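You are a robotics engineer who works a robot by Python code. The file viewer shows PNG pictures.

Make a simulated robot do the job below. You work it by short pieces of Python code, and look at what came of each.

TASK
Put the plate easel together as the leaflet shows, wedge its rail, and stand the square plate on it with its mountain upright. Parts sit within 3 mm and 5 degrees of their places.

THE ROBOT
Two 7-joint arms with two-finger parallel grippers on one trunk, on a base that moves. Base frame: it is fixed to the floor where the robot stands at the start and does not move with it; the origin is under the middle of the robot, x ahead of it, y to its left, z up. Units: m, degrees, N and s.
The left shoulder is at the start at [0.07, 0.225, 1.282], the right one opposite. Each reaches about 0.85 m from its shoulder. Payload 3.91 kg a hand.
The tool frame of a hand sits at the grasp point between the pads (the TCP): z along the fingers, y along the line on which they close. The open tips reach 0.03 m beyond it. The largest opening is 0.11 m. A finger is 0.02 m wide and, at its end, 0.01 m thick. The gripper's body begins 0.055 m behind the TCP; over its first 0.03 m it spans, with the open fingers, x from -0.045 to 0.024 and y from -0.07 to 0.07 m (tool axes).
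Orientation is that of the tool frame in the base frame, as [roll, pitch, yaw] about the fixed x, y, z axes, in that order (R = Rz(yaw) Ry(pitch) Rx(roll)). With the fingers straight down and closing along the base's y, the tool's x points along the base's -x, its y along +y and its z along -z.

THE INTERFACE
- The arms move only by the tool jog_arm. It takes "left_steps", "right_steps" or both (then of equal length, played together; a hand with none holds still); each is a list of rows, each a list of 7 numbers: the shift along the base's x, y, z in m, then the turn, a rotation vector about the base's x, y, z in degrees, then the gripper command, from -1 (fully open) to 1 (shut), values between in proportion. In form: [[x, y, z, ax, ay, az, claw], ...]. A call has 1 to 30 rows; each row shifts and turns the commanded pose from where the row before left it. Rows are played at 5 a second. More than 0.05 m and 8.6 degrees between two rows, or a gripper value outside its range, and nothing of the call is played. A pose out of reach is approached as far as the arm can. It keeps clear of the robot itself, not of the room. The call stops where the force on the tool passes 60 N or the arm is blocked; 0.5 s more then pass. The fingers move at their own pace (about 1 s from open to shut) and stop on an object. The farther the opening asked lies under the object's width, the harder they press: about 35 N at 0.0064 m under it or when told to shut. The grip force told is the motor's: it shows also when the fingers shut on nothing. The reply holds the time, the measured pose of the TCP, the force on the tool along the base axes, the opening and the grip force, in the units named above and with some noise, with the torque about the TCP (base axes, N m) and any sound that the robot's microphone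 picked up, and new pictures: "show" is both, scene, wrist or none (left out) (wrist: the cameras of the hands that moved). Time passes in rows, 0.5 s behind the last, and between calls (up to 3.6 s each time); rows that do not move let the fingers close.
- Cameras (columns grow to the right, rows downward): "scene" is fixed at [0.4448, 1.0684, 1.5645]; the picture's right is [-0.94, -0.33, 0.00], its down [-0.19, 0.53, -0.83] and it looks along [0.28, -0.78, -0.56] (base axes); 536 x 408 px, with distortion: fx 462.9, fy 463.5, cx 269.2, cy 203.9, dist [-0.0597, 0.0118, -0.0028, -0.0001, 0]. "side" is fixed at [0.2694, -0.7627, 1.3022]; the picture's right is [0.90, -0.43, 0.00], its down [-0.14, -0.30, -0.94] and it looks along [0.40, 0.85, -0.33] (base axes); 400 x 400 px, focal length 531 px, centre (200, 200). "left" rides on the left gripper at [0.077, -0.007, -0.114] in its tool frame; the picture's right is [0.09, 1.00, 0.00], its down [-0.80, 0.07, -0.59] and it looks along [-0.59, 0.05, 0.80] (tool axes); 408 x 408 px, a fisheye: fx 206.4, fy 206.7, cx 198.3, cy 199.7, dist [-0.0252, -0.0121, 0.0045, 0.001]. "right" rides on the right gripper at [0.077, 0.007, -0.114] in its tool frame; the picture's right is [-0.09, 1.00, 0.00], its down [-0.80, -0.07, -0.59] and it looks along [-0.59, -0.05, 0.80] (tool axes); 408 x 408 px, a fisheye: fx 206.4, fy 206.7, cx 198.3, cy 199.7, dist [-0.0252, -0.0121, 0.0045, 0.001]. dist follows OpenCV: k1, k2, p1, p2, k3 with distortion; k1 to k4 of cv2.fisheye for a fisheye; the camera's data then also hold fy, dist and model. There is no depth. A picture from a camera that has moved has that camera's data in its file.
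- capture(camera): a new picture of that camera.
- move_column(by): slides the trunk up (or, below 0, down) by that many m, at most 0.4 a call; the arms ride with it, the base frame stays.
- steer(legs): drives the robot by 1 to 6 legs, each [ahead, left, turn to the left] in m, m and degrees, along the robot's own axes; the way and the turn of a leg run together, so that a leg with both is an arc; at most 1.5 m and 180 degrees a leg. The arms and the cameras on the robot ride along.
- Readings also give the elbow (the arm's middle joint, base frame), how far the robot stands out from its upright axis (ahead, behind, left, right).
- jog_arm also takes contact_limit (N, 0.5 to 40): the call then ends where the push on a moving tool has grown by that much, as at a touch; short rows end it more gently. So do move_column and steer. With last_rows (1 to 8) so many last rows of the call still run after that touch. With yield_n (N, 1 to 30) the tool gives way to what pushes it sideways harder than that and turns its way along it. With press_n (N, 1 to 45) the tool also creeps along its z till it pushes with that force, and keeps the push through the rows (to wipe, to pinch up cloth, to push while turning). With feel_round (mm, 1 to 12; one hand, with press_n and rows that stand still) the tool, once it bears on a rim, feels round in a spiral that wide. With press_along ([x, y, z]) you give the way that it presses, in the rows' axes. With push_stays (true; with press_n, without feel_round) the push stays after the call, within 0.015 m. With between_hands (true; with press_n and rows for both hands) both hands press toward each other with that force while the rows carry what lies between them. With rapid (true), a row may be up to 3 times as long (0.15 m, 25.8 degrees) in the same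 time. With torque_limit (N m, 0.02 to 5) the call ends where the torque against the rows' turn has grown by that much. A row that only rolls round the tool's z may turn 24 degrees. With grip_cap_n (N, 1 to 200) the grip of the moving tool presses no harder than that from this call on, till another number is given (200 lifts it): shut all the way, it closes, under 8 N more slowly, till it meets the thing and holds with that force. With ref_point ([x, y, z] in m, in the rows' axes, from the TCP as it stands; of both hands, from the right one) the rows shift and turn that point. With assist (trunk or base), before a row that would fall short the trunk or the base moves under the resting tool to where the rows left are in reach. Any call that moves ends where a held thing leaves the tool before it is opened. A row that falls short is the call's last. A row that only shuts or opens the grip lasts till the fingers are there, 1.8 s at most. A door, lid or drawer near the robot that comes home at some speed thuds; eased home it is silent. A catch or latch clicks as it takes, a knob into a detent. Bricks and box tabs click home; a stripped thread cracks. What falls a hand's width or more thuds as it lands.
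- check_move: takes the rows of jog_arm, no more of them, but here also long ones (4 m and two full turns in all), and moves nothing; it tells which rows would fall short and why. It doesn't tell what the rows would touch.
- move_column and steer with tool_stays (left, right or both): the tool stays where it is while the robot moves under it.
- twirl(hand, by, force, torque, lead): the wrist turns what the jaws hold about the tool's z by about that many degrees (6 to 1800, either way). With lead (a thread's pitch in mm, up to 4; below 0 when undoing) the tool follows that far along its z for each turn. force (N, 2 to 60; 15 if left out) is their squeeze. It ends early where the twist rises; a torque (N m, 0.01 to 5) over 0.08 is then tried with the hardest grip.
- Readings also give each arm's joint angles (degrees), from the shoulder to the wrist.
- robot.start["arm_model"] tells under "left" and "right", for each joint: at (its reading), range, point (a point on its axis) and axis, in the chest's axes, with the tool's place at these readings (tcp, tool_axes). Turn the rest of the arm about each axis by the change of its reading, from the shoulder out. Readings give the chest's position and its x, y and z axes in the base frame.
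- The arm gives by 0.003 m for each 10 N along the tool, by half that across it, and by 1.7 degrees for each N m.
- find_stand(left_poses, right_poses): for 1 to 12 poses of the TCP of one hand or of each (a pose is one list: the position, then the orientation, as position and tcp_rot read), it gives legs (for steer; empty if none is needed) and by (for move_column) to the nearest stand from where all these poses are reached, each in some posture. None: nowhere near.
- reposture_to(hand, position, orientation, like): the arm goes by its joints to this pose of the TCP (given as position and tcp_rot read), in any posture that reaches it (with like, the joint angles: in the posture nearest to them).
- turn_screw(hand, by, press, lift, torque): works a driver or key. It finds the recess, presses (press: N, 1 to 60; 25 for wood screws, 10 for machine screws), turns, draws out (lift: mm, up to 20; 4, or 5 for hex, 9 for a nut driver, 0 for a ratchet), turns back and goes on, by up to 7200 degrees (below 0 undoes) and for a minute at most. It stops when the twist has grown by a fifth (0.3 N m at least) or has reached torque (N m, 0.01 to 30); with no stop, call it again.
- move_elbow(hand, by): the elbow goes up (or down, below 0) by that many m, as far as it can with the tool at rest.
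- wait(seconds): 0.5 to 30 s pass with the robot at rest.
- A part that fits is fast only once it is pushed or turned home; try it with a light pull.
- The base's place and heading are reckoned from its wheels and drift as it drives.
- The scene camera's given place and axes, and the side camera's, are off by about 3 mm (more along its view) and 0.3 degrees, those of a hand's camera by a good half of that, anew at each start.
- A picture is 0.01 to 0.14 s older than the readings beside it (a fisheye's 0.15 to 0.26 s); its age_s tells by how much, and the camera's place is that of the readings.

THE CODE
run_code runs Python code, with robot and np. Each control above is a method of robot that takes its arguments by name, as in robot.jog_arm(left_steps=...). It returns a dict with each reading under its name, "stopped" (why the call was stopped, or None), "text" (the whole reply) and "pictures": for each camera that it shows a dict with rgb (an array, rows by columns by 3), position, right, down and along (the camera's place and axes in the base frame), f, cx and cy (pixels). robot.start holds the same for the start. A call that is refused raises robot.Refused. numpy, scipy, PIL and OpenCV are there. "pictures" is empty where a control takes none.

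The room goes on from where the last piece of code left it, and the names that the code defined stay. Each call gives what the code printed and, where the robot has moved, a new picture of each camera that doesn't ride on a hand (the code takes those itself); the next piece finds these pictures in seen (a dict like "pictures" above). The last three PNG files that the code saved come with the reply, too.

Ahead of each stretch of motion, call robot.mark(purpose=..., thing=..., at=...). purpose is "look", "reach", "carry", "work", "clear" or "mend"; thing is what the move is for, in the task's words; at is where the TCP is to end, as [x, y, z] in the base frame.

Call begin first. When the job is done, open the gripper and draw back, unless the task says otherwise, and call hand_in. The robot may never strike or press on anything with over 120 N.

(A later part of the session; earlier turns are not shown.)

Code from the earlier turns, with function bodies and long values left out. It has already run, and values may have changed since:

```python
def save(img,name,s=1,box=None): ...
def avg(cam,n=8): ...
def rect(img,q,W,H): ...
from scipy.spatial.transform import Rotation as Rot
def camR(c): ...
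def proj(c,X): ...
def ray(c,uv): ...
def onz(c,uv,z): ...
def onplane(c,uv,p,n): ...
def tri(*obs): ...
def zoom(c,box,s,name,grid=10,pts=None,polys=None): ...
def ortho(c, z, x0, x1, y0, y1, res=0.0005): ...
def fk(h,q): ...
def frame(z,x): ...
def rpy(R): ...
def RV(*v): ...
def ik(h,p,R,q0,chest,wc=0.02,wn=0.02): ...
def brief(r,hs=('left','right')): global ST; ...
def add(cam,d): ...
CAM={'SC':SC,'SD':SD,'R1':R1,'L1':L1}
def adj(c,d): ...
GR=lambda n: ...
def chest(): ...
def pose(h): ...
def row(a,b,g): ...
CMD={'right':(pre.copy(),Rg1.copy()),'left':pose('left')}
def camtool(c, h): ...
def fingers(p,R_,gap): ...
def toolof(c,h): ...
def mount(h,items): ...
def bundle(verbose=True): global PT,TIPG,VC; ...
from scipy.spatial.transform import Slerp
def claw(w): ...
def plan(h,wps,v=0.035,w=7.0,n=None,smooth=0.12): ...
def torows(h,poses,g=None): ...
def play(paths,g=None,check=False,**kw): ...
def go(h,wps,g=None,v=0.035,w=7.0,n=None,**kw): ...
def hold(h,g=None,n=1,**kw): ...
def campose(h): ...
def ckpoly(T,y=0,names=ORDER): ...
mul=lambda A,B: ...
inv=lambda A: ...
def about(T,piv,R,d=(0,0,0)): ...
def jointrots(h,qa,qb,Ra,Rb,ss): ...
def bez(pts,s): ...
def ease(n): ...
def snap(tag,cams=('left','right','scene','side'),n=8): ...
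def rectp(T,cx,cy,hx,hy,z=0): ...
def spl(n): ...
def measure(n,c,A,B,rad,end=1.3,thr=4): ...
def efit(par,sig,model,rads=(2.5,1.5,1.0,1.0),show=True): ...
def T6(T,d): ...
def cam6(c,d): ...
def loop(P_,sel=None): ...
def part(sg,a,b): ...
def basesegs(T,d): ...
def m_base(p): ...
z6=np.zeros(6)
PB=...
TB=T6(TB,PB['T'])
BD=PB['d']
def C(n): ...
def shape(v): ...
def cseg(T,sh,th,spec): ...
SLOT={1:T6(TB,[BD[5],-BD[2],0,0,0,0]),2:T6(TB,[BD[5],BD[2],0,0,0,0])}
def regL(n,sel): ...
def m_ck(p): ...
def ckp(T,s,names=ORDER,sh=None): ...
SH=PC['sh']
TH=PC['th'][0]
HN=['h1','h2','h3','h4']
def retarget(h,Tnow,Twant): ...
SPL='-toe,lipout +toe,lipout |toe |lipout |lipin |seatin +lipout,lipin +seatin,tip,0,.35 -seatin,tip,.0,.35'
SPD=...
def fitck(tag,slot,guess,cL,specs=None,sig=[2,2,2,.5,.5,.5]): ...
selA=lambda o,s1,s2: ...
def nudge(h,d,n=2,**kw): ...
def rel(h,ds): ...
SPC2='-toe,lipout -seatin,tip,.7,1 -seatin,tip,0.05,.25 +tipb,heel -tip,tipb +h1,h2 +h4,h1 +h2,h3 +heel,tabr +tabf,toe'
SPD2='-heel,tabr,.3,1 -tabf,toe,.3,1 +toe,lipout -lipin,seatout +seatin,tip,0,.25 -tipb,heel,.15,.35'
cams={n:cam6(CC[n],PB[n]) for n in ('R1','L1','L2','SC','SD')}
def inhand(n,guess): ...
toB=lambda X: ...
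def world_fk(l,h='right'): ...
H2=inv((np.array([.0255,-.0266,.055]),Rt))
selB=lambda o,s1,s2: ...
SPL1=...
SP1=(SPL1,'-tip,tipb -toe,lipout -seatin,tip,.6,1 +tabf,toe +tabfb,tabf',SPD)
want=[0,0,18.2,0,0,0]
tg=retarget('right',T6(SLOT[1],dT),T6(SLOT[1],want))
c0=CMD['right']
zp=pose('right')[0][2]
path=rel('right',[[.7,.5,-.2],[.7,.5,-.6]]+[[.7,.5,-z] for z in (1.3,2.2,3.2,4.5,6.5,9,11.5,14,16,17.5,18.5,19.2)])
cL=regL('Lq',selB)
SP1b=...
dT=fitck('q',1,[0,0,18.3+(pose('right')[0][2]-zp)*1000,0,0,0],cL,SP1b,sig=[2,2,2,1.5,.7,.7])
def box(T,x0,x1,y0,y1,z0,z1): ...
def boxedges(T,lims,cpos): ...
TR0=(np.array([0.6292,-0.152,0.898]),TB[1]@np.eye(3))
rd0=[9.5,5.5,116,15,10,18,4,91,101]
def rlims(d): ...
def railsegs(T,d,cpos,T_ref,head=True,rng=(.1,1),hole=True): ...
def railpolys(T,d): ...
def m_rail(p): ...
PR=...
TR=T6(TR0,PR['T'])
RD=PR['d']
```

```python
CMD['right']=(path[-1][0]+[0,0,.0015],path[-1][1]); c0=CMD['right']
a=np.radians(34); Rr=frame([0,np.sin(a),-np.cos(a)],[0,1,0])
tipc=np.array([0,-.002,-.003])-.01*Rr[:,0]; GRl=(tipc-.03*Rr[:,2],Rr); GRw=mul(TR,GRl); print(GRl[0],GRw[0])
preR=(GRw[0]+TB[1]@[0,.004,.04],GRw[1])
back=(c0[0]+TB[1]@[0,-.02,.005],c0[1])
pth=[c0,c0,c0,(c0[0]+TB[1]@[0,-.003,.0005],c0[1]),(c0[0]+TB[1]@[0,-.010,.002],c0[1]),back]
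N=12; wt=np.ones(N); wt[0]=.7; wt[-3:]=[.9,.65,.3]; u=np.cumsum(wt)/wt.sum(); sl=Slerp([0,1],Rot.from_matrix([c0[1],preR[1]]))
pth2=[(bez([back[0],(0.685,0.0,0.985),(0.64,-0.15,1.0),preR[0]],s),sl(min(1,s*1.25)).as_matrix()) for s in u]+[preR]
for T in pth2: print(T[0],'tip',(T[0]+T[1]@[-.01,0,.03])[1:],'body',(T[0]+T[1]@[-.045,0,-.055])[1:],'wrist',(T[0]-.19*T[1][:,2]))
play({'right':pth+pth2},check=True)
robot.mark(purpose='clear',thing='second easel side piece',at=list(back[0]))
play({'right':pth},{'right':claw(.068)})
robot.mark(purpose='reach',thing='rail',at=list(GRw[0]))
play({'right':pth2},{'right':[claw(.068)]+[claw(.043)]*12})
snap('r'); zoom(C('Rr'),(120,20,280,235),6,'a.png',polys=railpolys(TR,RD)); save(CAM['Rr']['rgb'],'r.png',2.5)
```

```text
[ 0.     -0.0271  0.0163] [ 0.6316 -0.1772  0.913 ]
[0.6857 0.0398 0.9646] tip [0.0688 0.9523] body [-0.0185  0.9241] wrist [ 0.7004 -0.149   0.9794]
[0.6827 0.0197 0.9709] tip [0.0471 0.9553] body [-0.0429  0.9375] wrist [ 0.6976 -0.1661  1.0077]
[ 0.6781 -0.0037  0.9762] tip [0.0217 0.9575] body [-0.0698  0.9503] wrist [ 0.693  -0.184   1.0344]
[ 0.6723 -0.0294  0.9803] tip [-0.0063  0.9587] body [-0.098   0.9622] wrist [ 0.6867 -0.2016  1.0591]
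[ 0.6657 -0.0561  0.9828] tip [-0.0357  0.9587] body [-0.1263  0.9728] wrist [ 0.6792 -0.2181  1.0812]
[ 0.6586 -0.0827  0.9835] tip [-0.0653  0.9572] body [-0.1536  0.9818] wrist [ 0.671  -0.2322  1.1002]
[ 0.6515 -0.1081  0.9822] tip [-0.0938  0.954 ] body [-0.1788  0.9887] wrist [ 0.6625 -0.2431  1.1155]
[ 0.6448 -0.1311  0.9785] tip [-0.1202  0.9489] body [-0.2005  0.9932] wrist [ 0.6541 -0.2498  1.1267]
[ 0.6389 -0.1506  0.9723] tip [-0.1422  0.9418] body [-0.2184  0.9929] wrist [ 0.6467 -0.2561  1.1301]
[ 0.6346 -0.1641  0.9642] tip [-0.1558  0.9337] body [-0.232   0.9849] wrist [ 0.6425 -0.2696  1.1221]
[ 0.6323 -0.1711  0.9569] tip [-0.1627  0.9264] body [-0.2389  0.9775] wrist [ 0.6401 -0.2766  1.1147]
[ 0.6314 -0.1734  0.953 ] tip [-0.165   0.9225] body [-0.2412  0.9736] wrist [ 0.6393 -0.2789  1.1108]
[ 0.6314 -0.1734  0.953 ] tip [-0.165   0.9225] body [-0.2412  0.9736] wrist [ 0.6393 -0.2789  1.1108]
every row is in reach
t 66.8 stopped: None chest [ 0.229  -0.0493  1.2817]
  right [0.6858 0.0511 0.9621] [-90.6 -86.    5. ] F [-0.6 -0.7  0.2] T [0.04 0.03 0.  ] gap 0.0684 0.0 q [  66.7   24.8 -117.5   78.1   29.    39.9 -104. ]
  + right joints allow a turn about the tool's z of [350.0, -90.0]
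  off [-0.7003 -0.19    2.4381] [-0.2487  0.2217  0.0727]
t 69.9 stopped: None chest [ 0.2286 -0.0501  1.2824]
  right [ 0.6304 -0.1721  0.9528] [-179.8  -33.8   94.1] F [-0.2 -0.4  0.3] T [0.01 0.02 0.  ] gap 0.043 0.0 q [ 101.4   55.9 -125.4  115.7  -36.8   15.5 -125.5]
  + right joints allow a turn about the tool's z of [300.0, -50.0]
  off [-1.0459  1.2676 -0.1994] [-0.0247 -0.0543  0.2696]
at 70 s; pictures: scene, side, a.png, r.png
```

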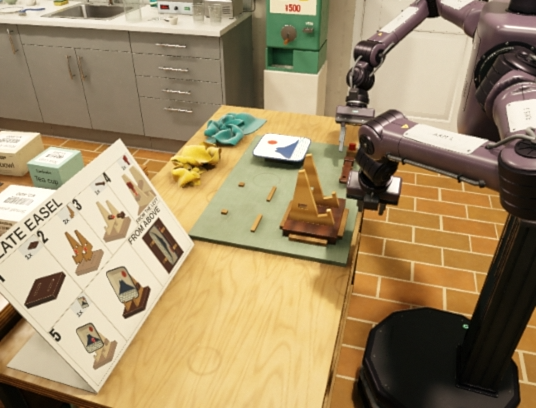

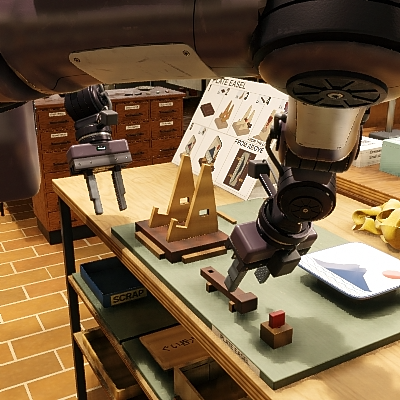

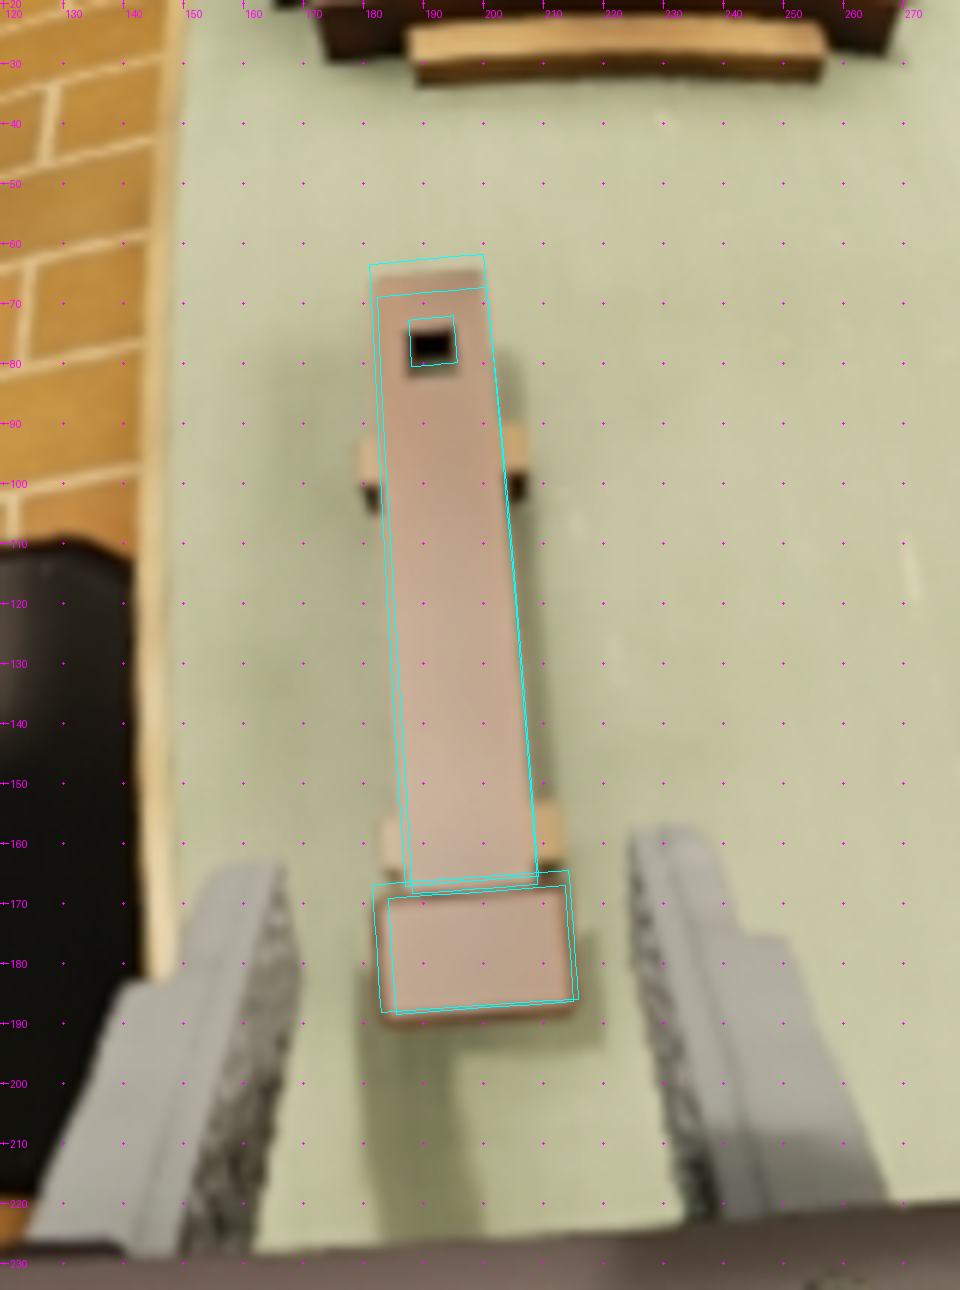

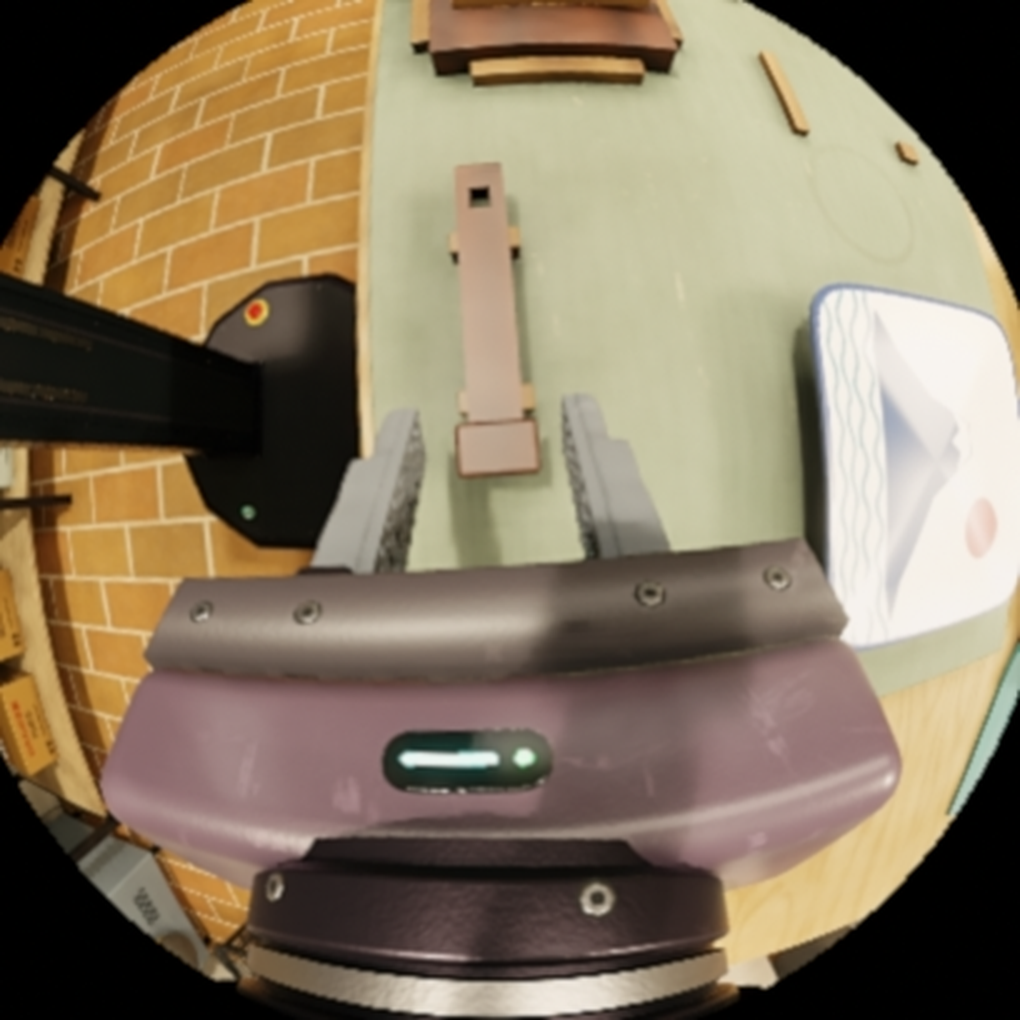

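```python
def railtop(T,d,rng=(.2,1),head=True,hole=True):
    P_=railpolys(T,d); s=loop(P_[0]); out=[part(s[1],*rng),part(s[3],1-rng[1],1-rng[0])]+([s[2]] if rng[1]==1 else [])
    return out+(loop(P_[2]) if head else [])+(loop(P_[4]) if hole else [])
pr=efit(dict(T=[0,-1,0,0,0,0],d=RD),dict(T=[2,2,1.5,.3,.3,.5],d=[.5,.01,1,.3,.01,.5,.5,1,1]),lambda p:{'Rr':(C('Rr'),railtop(T6(TR,p['T']),p['d']))},rads=(3,2,1.5,1))
tool=toolof(CAM['Rr'],'right'); G=mul(T6(TR,pr['T']),GRl)
tgt=(CMD['right'][0]+G[0]-tool[0],CMD['right'][1]); print(tgt[0],GRw[0])
tgt=(np.r_[tgt[0][:2],(tgt[0][2]+GRw[0][2])/2],tgt[1])
assert np.linalg.norm(tgt[0]-GRw[0])<.004
p_=plan('right',[tgt],n=5)
play({'right':p_+[tgt,tgt]},{'right':[claw(.043)]*6+[1.0]})
snap('s'); zoom(C('Rs'),(120,10,280,235),6,'a.png'); zoom(C('SDs'),(190,225,320,355),8,'b.png')
```

```text
{'Rr': (108, 0.18)}
  T [-0.31 -1.47 -0.97 -0.24  0.04  0.05] +- [0.08 0.15 0.92 0.28 0.29 0.05]
  d [ 10.1    5.74 113.53  15.26  10.34  18.41   4.12  89.8  100.14] +- [0.08 0.01 0.54 0.09 0.01 0.13 0.1  0.43 0.48]
[ 0.6322 -0.1799  0.9116] [ 0.6316 -0.1772  0.913 ]
t 72.2 stopped: None chest [ 0.229  -0.0499  1.2841]
  right [ 0.6323 -0.179   0.9135] [-179.5  -33.7   94. ] F [ 0.1 -0.7 -0.1] T [-0.03  0.   -0.02] gap 0.0287 34.8 q [  93.    55.1 -123.1  110.9  -35.4   13.8 -130.6]
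  + left_mean force [-0.02, -0.16, -0.19]
  + right_mean force [0.03, 0.06, 0.17]
  + right joints allow a turn about the tool's z of [310.0, -50.0]
  off [0.0879 0.8613 1.2185] [-0.1414  0.1878  0.3364]
at 72 s; pictures: scene, side, a.png, b.png
```

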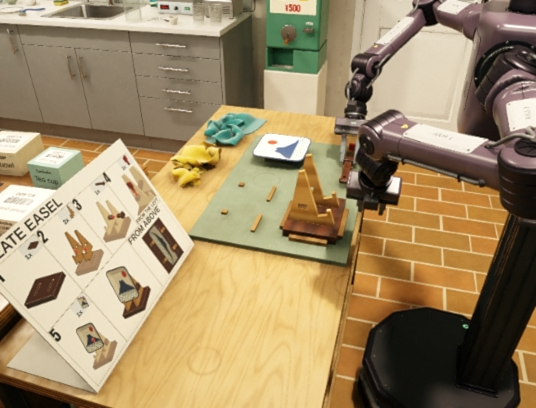

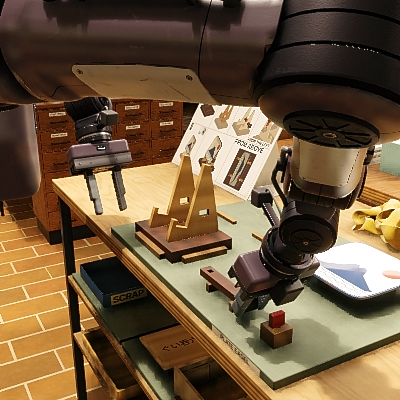

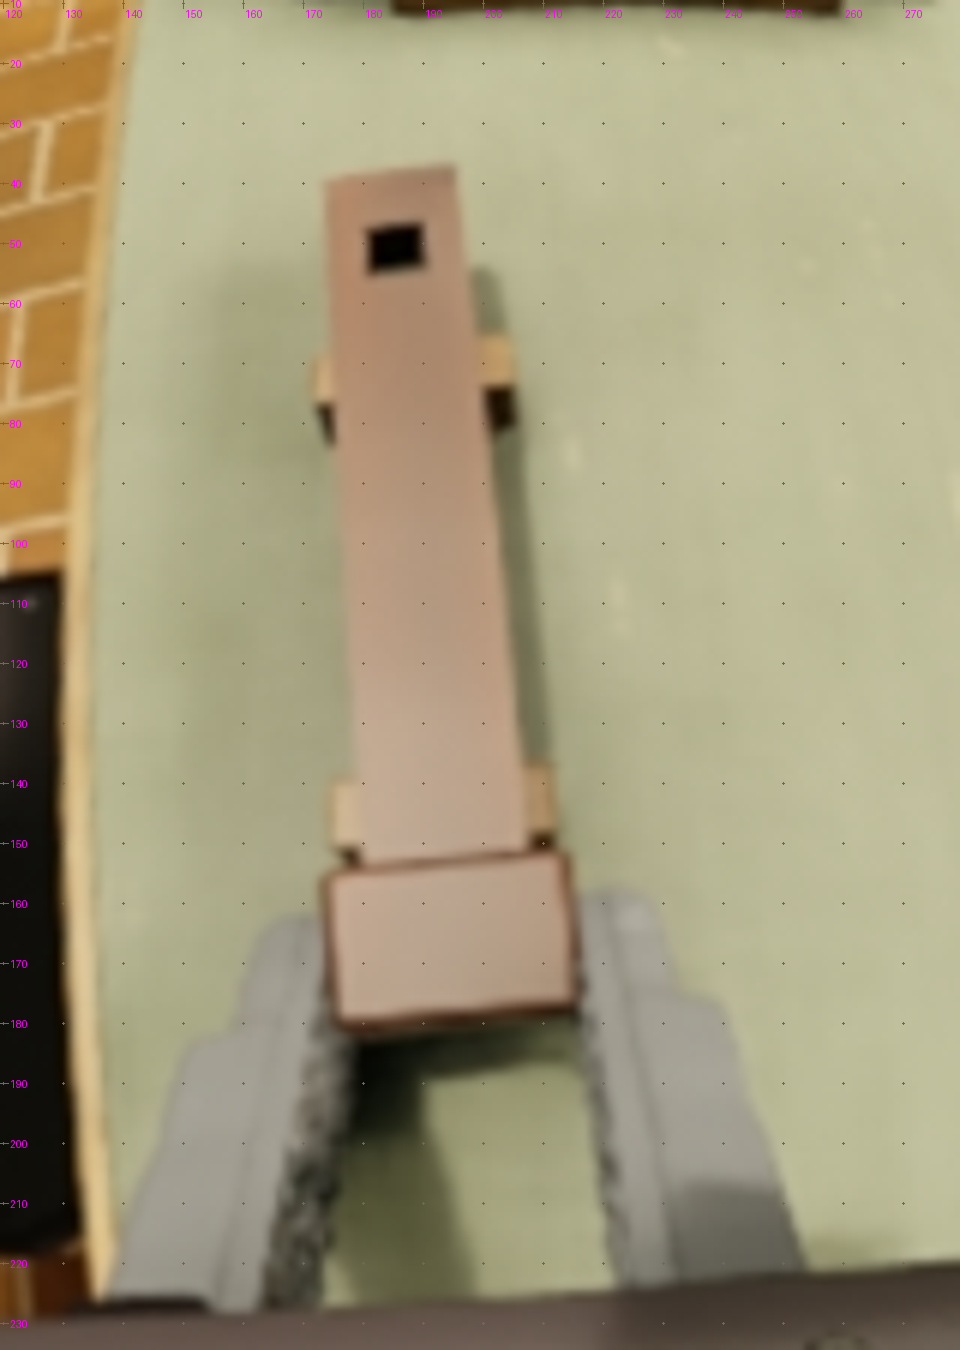

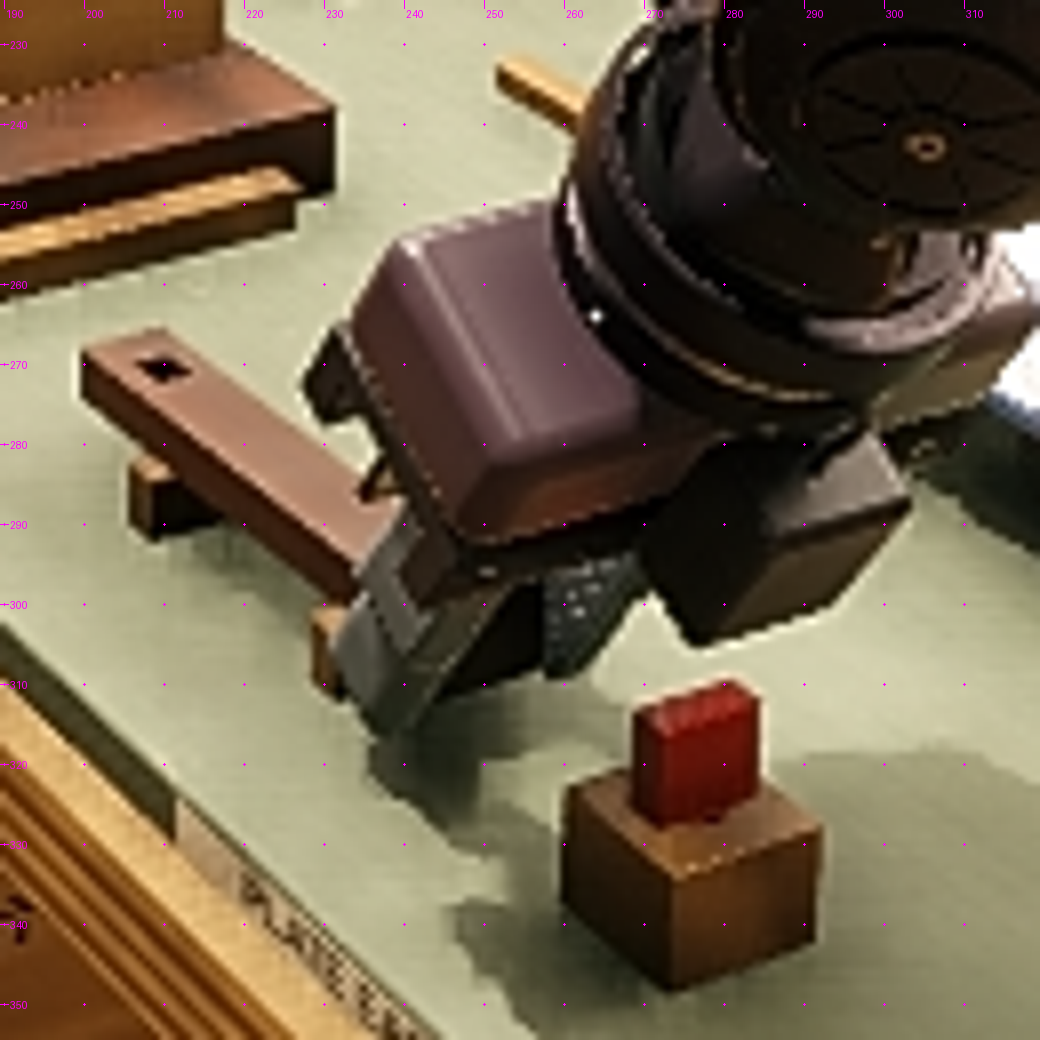

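```python
RD=np.array([10,5.85,114,14.7,10.3,18.5,4,90,100.2])
cL=regL('Ls',selB)
ALLD='+toe,lipout +seatin,tip -tipb,heel -heel,tabr -tabf,toe -h1,h2 -h4,h1 -h2,h3 '
d1=fitck('s',1,[.4,-.3,.7,0,0,0],cL,(SP1b[0]+' -seatin,tip,0,.3 +h2,h3','-tip,tipb -toe,lipout -seatin,tip,.1,1 +tabf,toe +tipb,heel,0,.25',ALLD),sig=[.6,.6,.5,2,.3,.7])
d2=fitck('s',2,[0,0,.8,0,0,0],cL,(SPL,SPC2,'+toe,lipout +seatin,tip -tipb,heel,0,.35 -tabf,toe -h4,h1 -h1,h2,0,.6'),sig=[.6,.6,.5,2,.3,.7])
TC={1:T6(SLOT[1],d1),2:T6(SLOT[2],d2)}
HC={i:T6(TC[i],[SH[16],0,SH[17],0,0,0])[0] for i in (1,2)}; print(toB(HC[1]),toB(HC[2]))
hx,_,hz=(toB(HC[1])+toB(HC[2]))/2
RF=T6(TB,[hx,toB(HC[1])[1]-5,hz,0,0,0])     # rail frame when home
pr=efit(dict(T=z6),dict(T=[1,1,.2,.1,.3,.5]),lambda p:{'SDs':(C('SDs'),railsegs(T6(TR,p['T']),RD,C('SDs')['position'],TR0,False,(.2,1),False))})
TRs=T6(TR,pr['T']); c0=CMD['right']
goalR=retarget('right',TRs,T6(RF,[0,-114-9,-1,0,0,0])); print(goalR[0]-c0[0])
pth=[(bez([c0[0],c0[0]+[0,0,.045],goalR[0]+TB[1]@[0,-.05,.005],goalR[0]],s),Slerp([0,1],Rot.from_matrix([c0[1],goalR[1]]))(min(s,1)).as_matrix()) for s in ease(11)]+[goalR]
robot.mark(purpose='carry',thing='rail',at=list(goalR[0]+TB[1]@[0,.123,0]))
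play({'right':pth}); snap('t')
save(CAM['Rt']['rgb'],'r.png',3); zoom(C('SDt'),(160,170,280,270),9,'b.png'); zoom(C('Lt'),(0,0,170,150),7,'c.png')
```

```text
{'Ls': (66, 0.13)}
  c [ 1.72 -1.32 -1.43  0.19  0.37  0.08] +- [0.4  0.79 0.44 0.16 0.11 0.1 ]
{'Ls': (112, 0.11), 'SCs': (24, 0.19), 'SDs': (67, 0.3)}
  T [ 0.21 -0.72  1.   -0.41  0.25  0.15] +- [0.09 0.06 0.1  0.09 0.08 0.05]
{'Ls': (81, 0.19), 'SCs': (59, 0.2), 'SDs': (52, 0.2)}
  T [ 0.29 -0.27  1.34 -0.63 -0.1  -0.21] +- [0.1  0.14 0.11 0.16 0.08 0.13]
[ 25.8752 -40.0824  45.3598] [25.6926 39.8775 45.8557]
{'SDs': (51, 0.1)}
  T [ 1.22  0.57  0.11  0.   -0.09  0.56] +- [0.29 0.49 0.19 0.09 0.27 0.19]
[0.0605 0.1201 0.0476]
t 75.3 stopped: None chest [ 0.2289 -0.05    1.2833]
  right [ 0.6934 -0.0584  0.9599] [-179.8  -34.    93.8] F [0.1 0.2 0.4] T [ 0.03 -0.04 -0.01] gap 0.0287 34.9 q [  92.9   34.3 -112.7   99.5  -38.6   15.2 -116. ]
  + right joints allow a turn about the tool's z of [310.0, -70.0]
  off [0.6464 1.4063 0.0346] [-0.2054 -0.0792  0.3786]
at 75 s; pictures: scene, side, r.png, b.png, c.png
```

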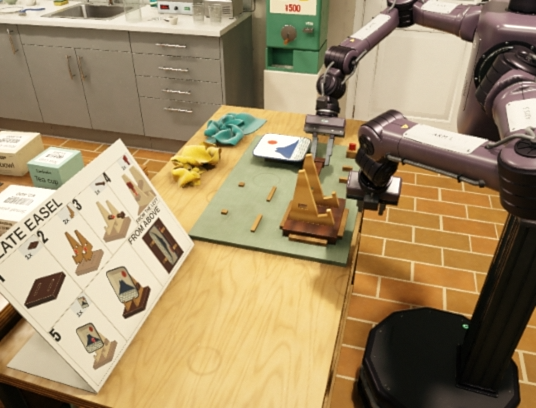

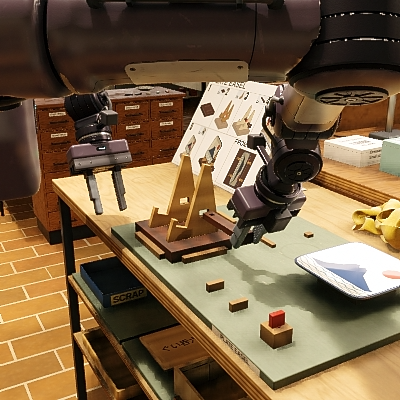

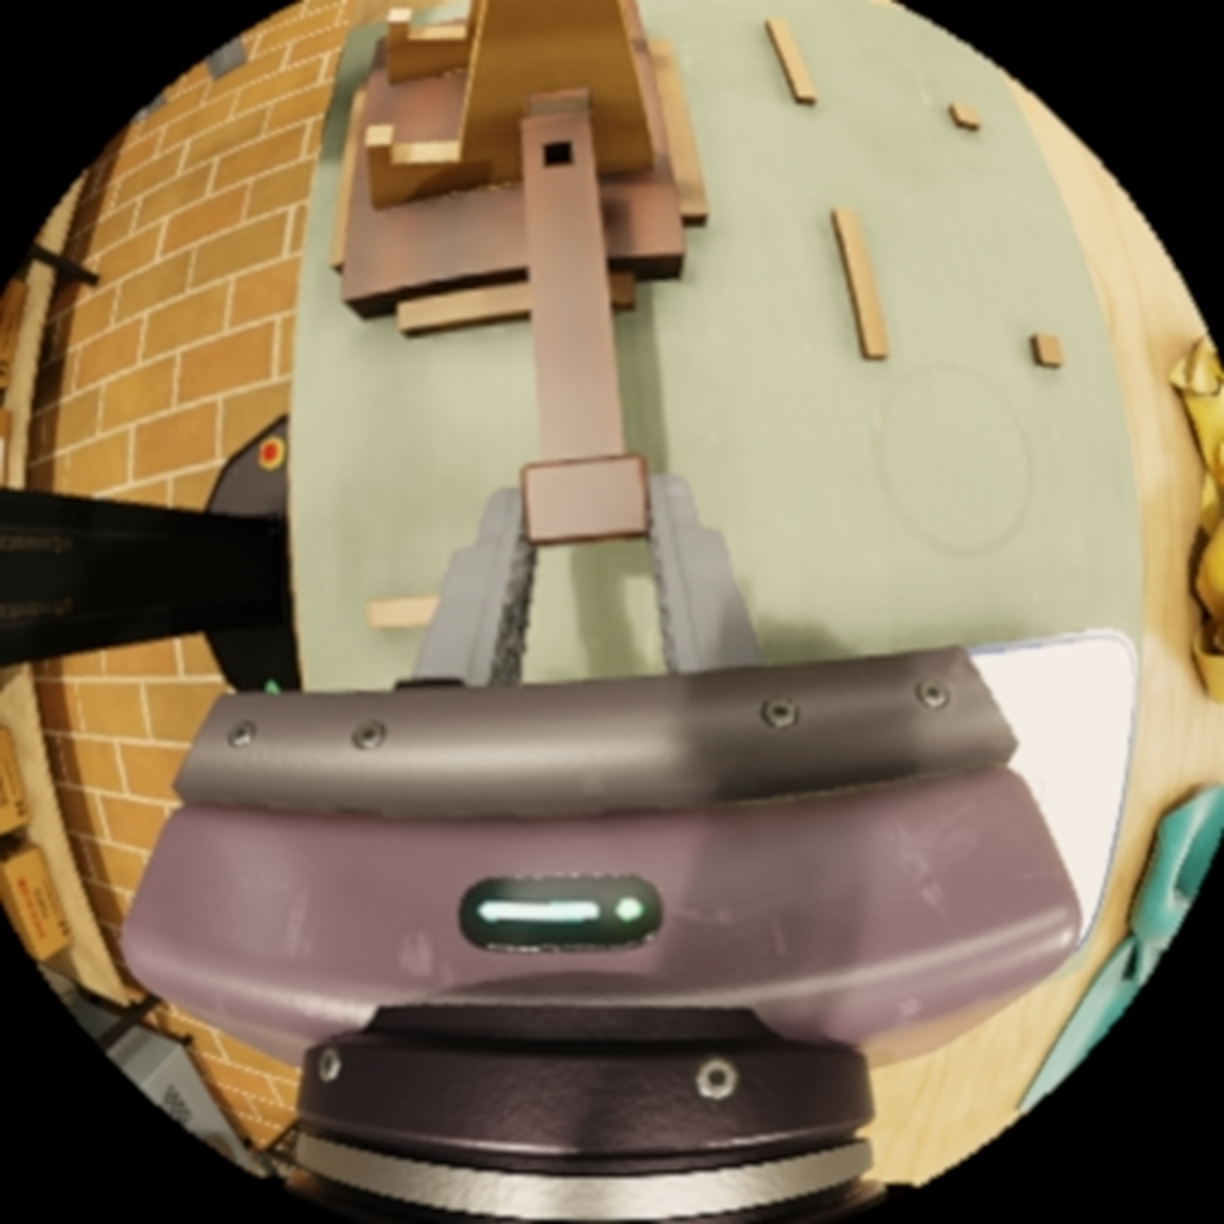

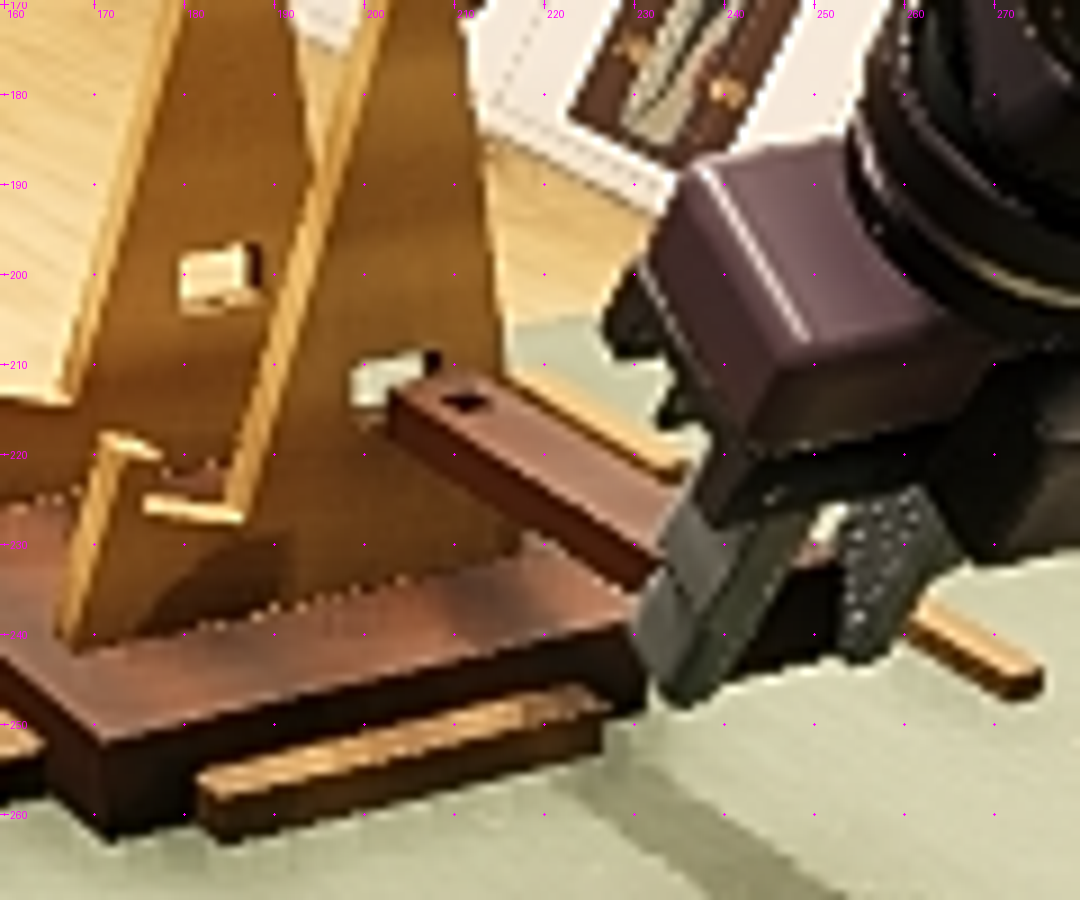

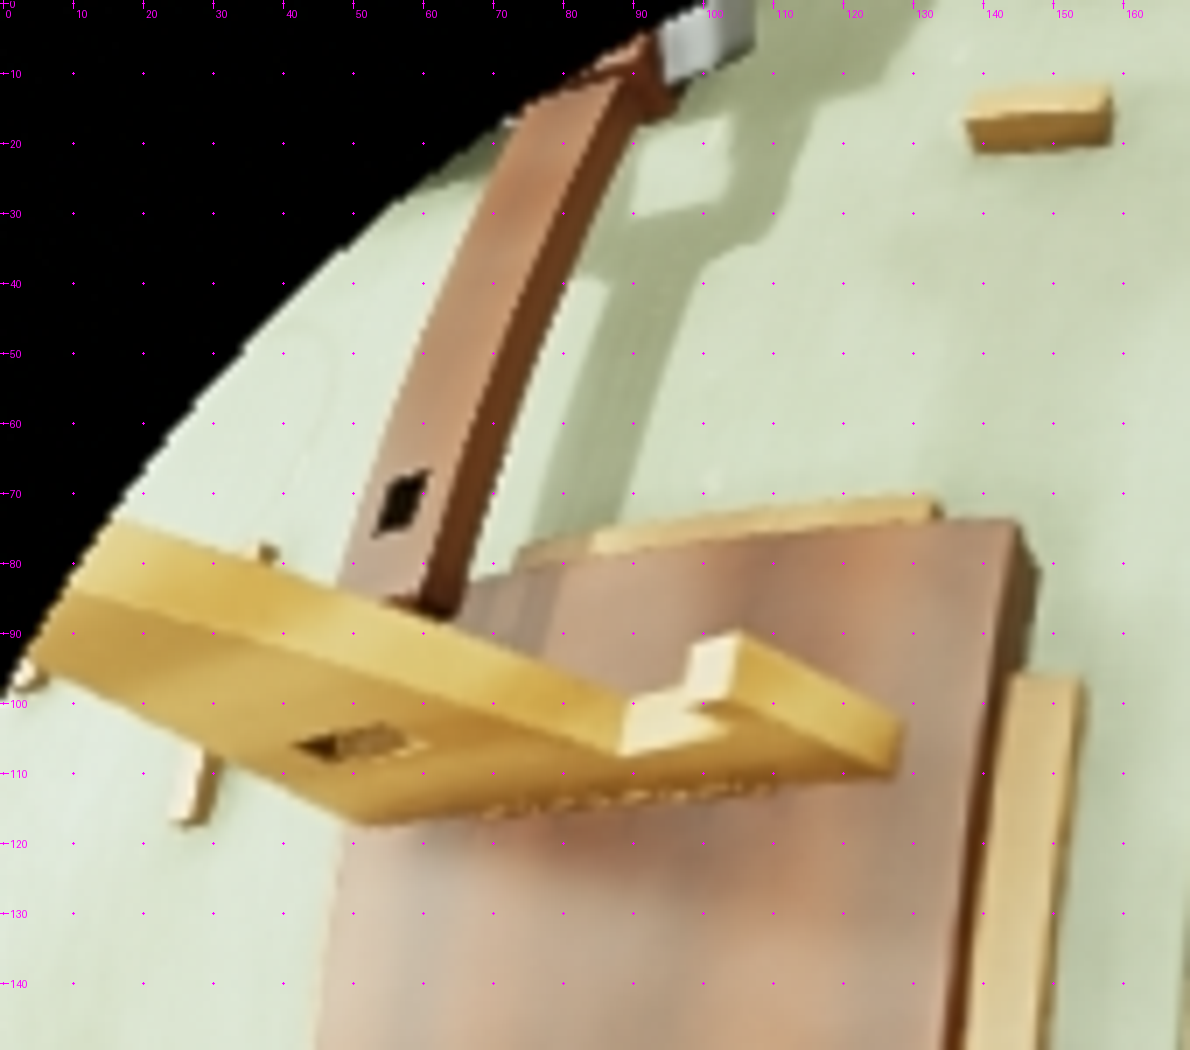

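```python
def railT(d): return T6(T6(RF,d),[0,-114,0,0,0,0])   # d: tip relative to the near hole's mouth
def fitrail(tag,guess,rngR=(.2,1),rngL=(.15,.9),rngD=(.35,1),useR=True,holeL=True):
    o_,s1,s2=basesegs(TB,BD)
    def m(p):
        T=railT(p['T']); out={}
        c=cam6(C('L'+tag),p['L'])
        out['L'+tag]=(c,selB(o_,s1,s2)+cseg(TC[1],SH,TH,'-toe,lipout +toe,lipout |toe |lipout |lipin +tipb,heel,.65,1 +h1,h2 +h2,h3 -seatin,tip,0,.45')+railsegs(T,RD,c['position'],railT(guess),False,rngL,holeL))
        if rngD: out['SD'+tag]=(C('SD'+tag),railsegs(T,RD,C('SD')['position'],railT(guess),False,rngD,False))
        if useR: out['R'+tag]=(cam6(C('R'+tag),p['R']),railtop(T,RD,rngR,True,True)+cseg(TC[1],SH,TH,'-h1,h2 -h2,h3,0,.7 -h4,h1,.3,1 -tipb,heel,.5,1 -seatin,tip,0,.45 -seatout,seatin -toe,lipout -tabf,toe')+[part(o_[0],0,.5),part(o_[0],.85,1),part(o_[1],0,.4),part(o_[3],.4,1)])
        return out
    hs2=[1.5]*3+[.3]*3
    p=efit(dict(T=guess,L=[1.7,-1.3,-1.5,.2,.35,.08],R=z6),dict(T=[2,2,2,.7,.5,.7],L=hs2,R=hs2),m,rads=(3,2,1.5,1,1)); T=railT(p['T'])
    pl=railpolys(T,RD)+[ckp(TC[1],-1,HN),ckp(TC[2],-1,HN)]
    zoom(cam6(C('R'+tag),p['R']),(110,0,250,120),8,'a.png',polys=[pl[0]]+pl[4:]+[ckp(TC[1],-1)]); zoom(C('SD'+tag),(160,180,260,260),10,'b.png',polys=pl); zoom(cam6(C('L'+tag),p['L']),(0,20,150,220),6,'c.png',polys=pl+[ckp(TC[1],1,HN)])
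    return p['T']
dR=fitrail('t',[0,-8,-1,0,0,0])
```

```text
{'Lt': (200, 0.1), 'SDt': (50, 0.2), 'Rt': (245, 0.21)}
  T [ -1.2  -11.07   0.29  -0.49  -0.6    0.18] +- [0.08 0.13 0.1  0.12 0.31 0.08]
  L [ 3.49 -0.15 -0.29 -0.23  0.78  0.15] +- [0.28 0.36 0.3  0.07 0.08 0.06]
  R [-1.92  1.08 -0.17 -0.65 -0.06 -0.24] +- [0.32 0.37 0.33 0.12 0.06 0.07]
at 75 s; pictures: a.png, b.png, c.png
```

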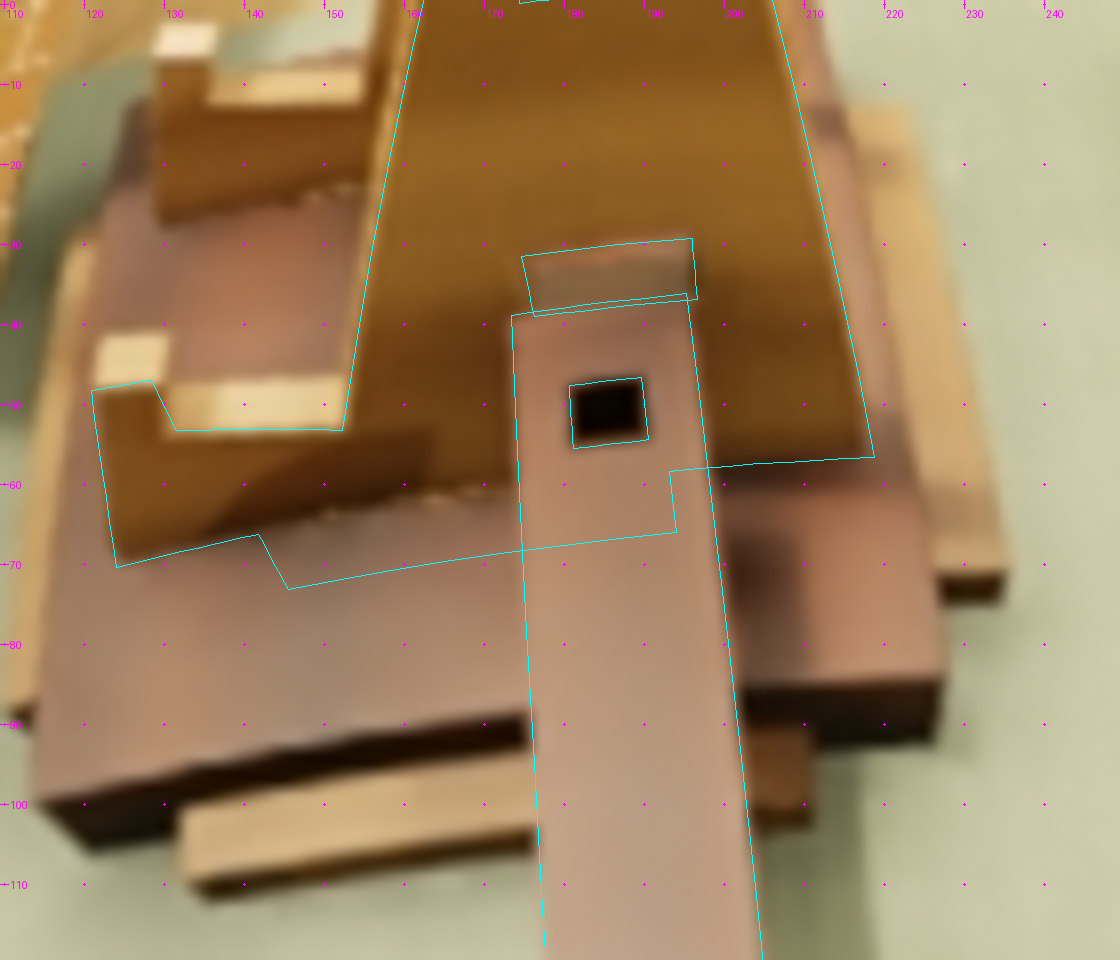

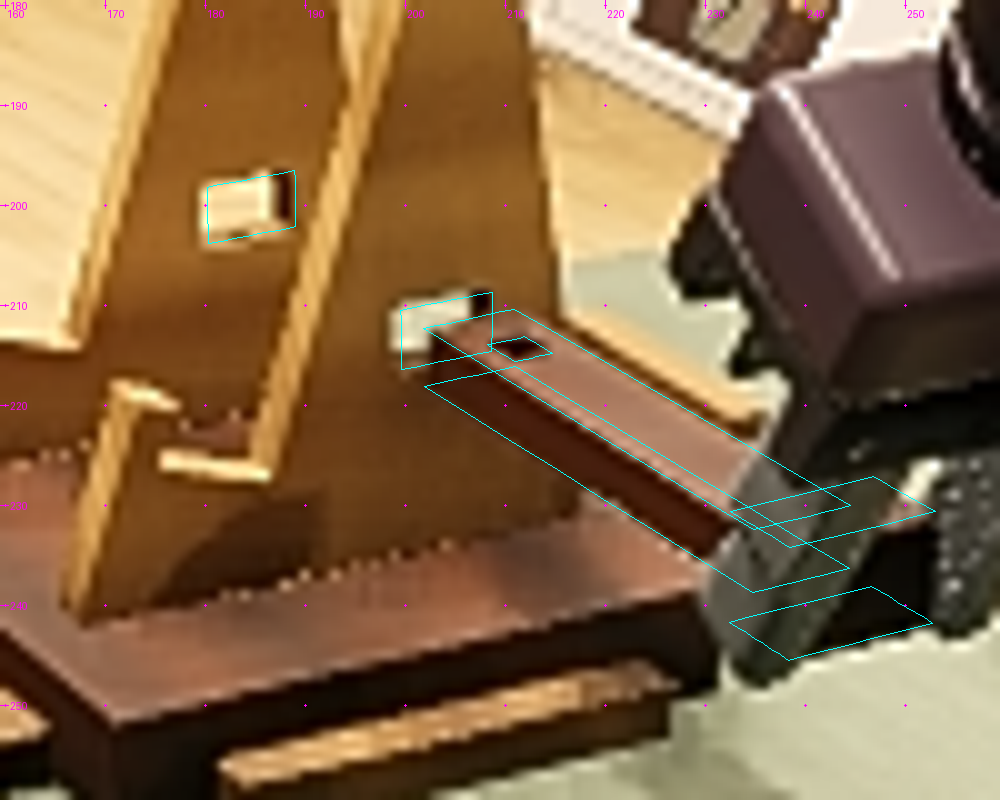

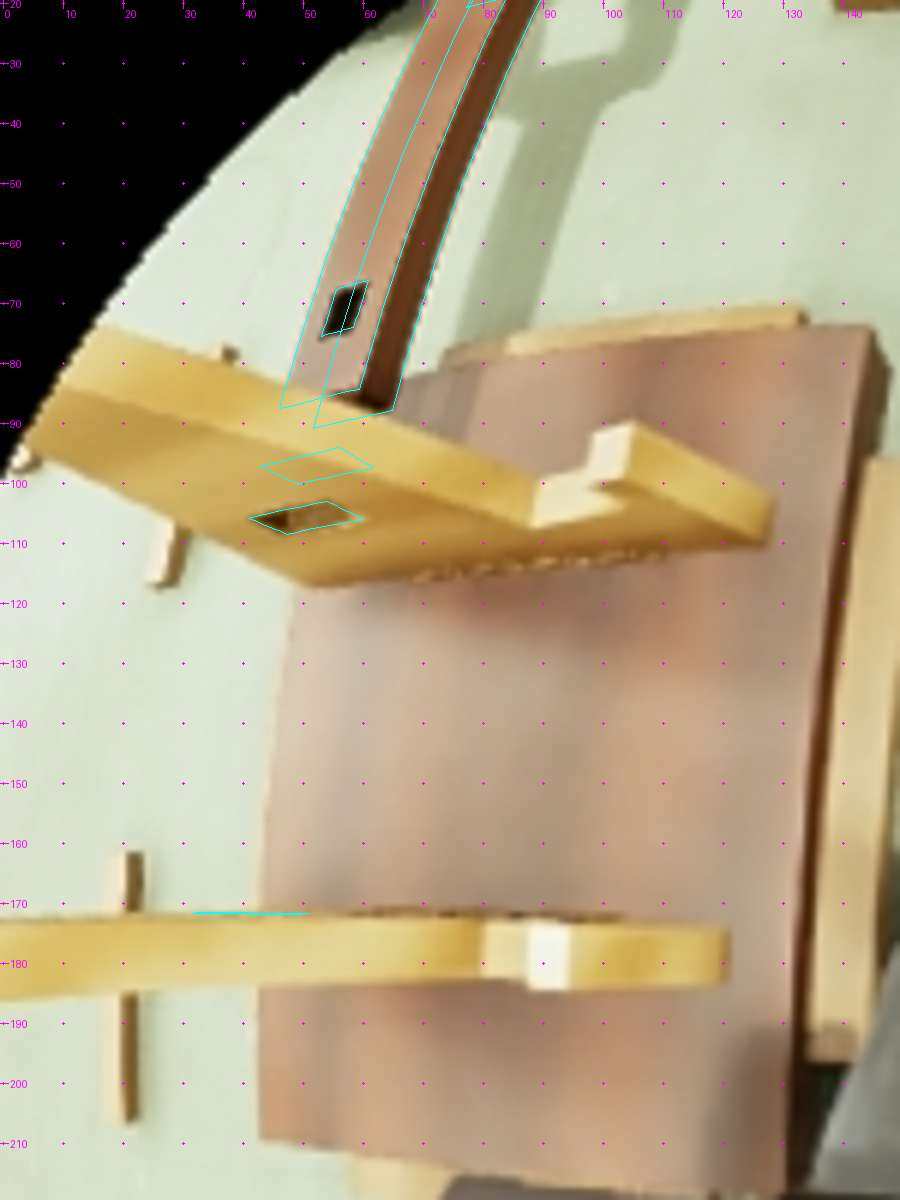

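```python
want=np.array([-.1,-1.8,-.4,0,0,0]); dR2=dR.copy(); dR2[4]*=.5
tg=retarget('right',railT(dR2),railT(want))
play({'right':plan('right',[tg],n=3)+[tg]}); snap('u')
dR=fitrail('u',want,rngL=(.15,.85))
```

```text
t 76.1 stopped: None chest [ 0.2298 -0.049   1.2818]
  right [ 0.6923 -0.0499  0.9596] [-179.4  -34.6   93.2] F [0.5 0.4 0.1] T [ 0.02 -0.02  0.01] gap 0.0287 34.7 q [  93.3   32.9 -113.7   99.3  -36.9   15.3 -114.2]
  + right joints allow a turn about the tool's z of [310.0, -70.0]
  off [-0.5098  0.7192  1.6176] [-0.0945 -0.0519  0.1893]
{'Lu': (198, 0.1), 'SDu': (50, 0.19), 'Ru': (245, 0.21)}
  T [-1.01 -3.05  0.15  0.16 -0.03 -0.17] +- [0.08 0.11 0.1  0.13 0.31 0.08]
  L [ 2.86 -1.46 -0.64 -0.03  0.78  0.06] +- [0.28 0.36 0.31 0.08 0.08 0.06]
  R [-2.4   2.98 -1.31 -0.82 -0.06 -0.22] +- [0.31 0.35 0.31 0.12 0.06 0.07]
at 76 s; pictures: scene, side, a.png, b.png, c.png
```

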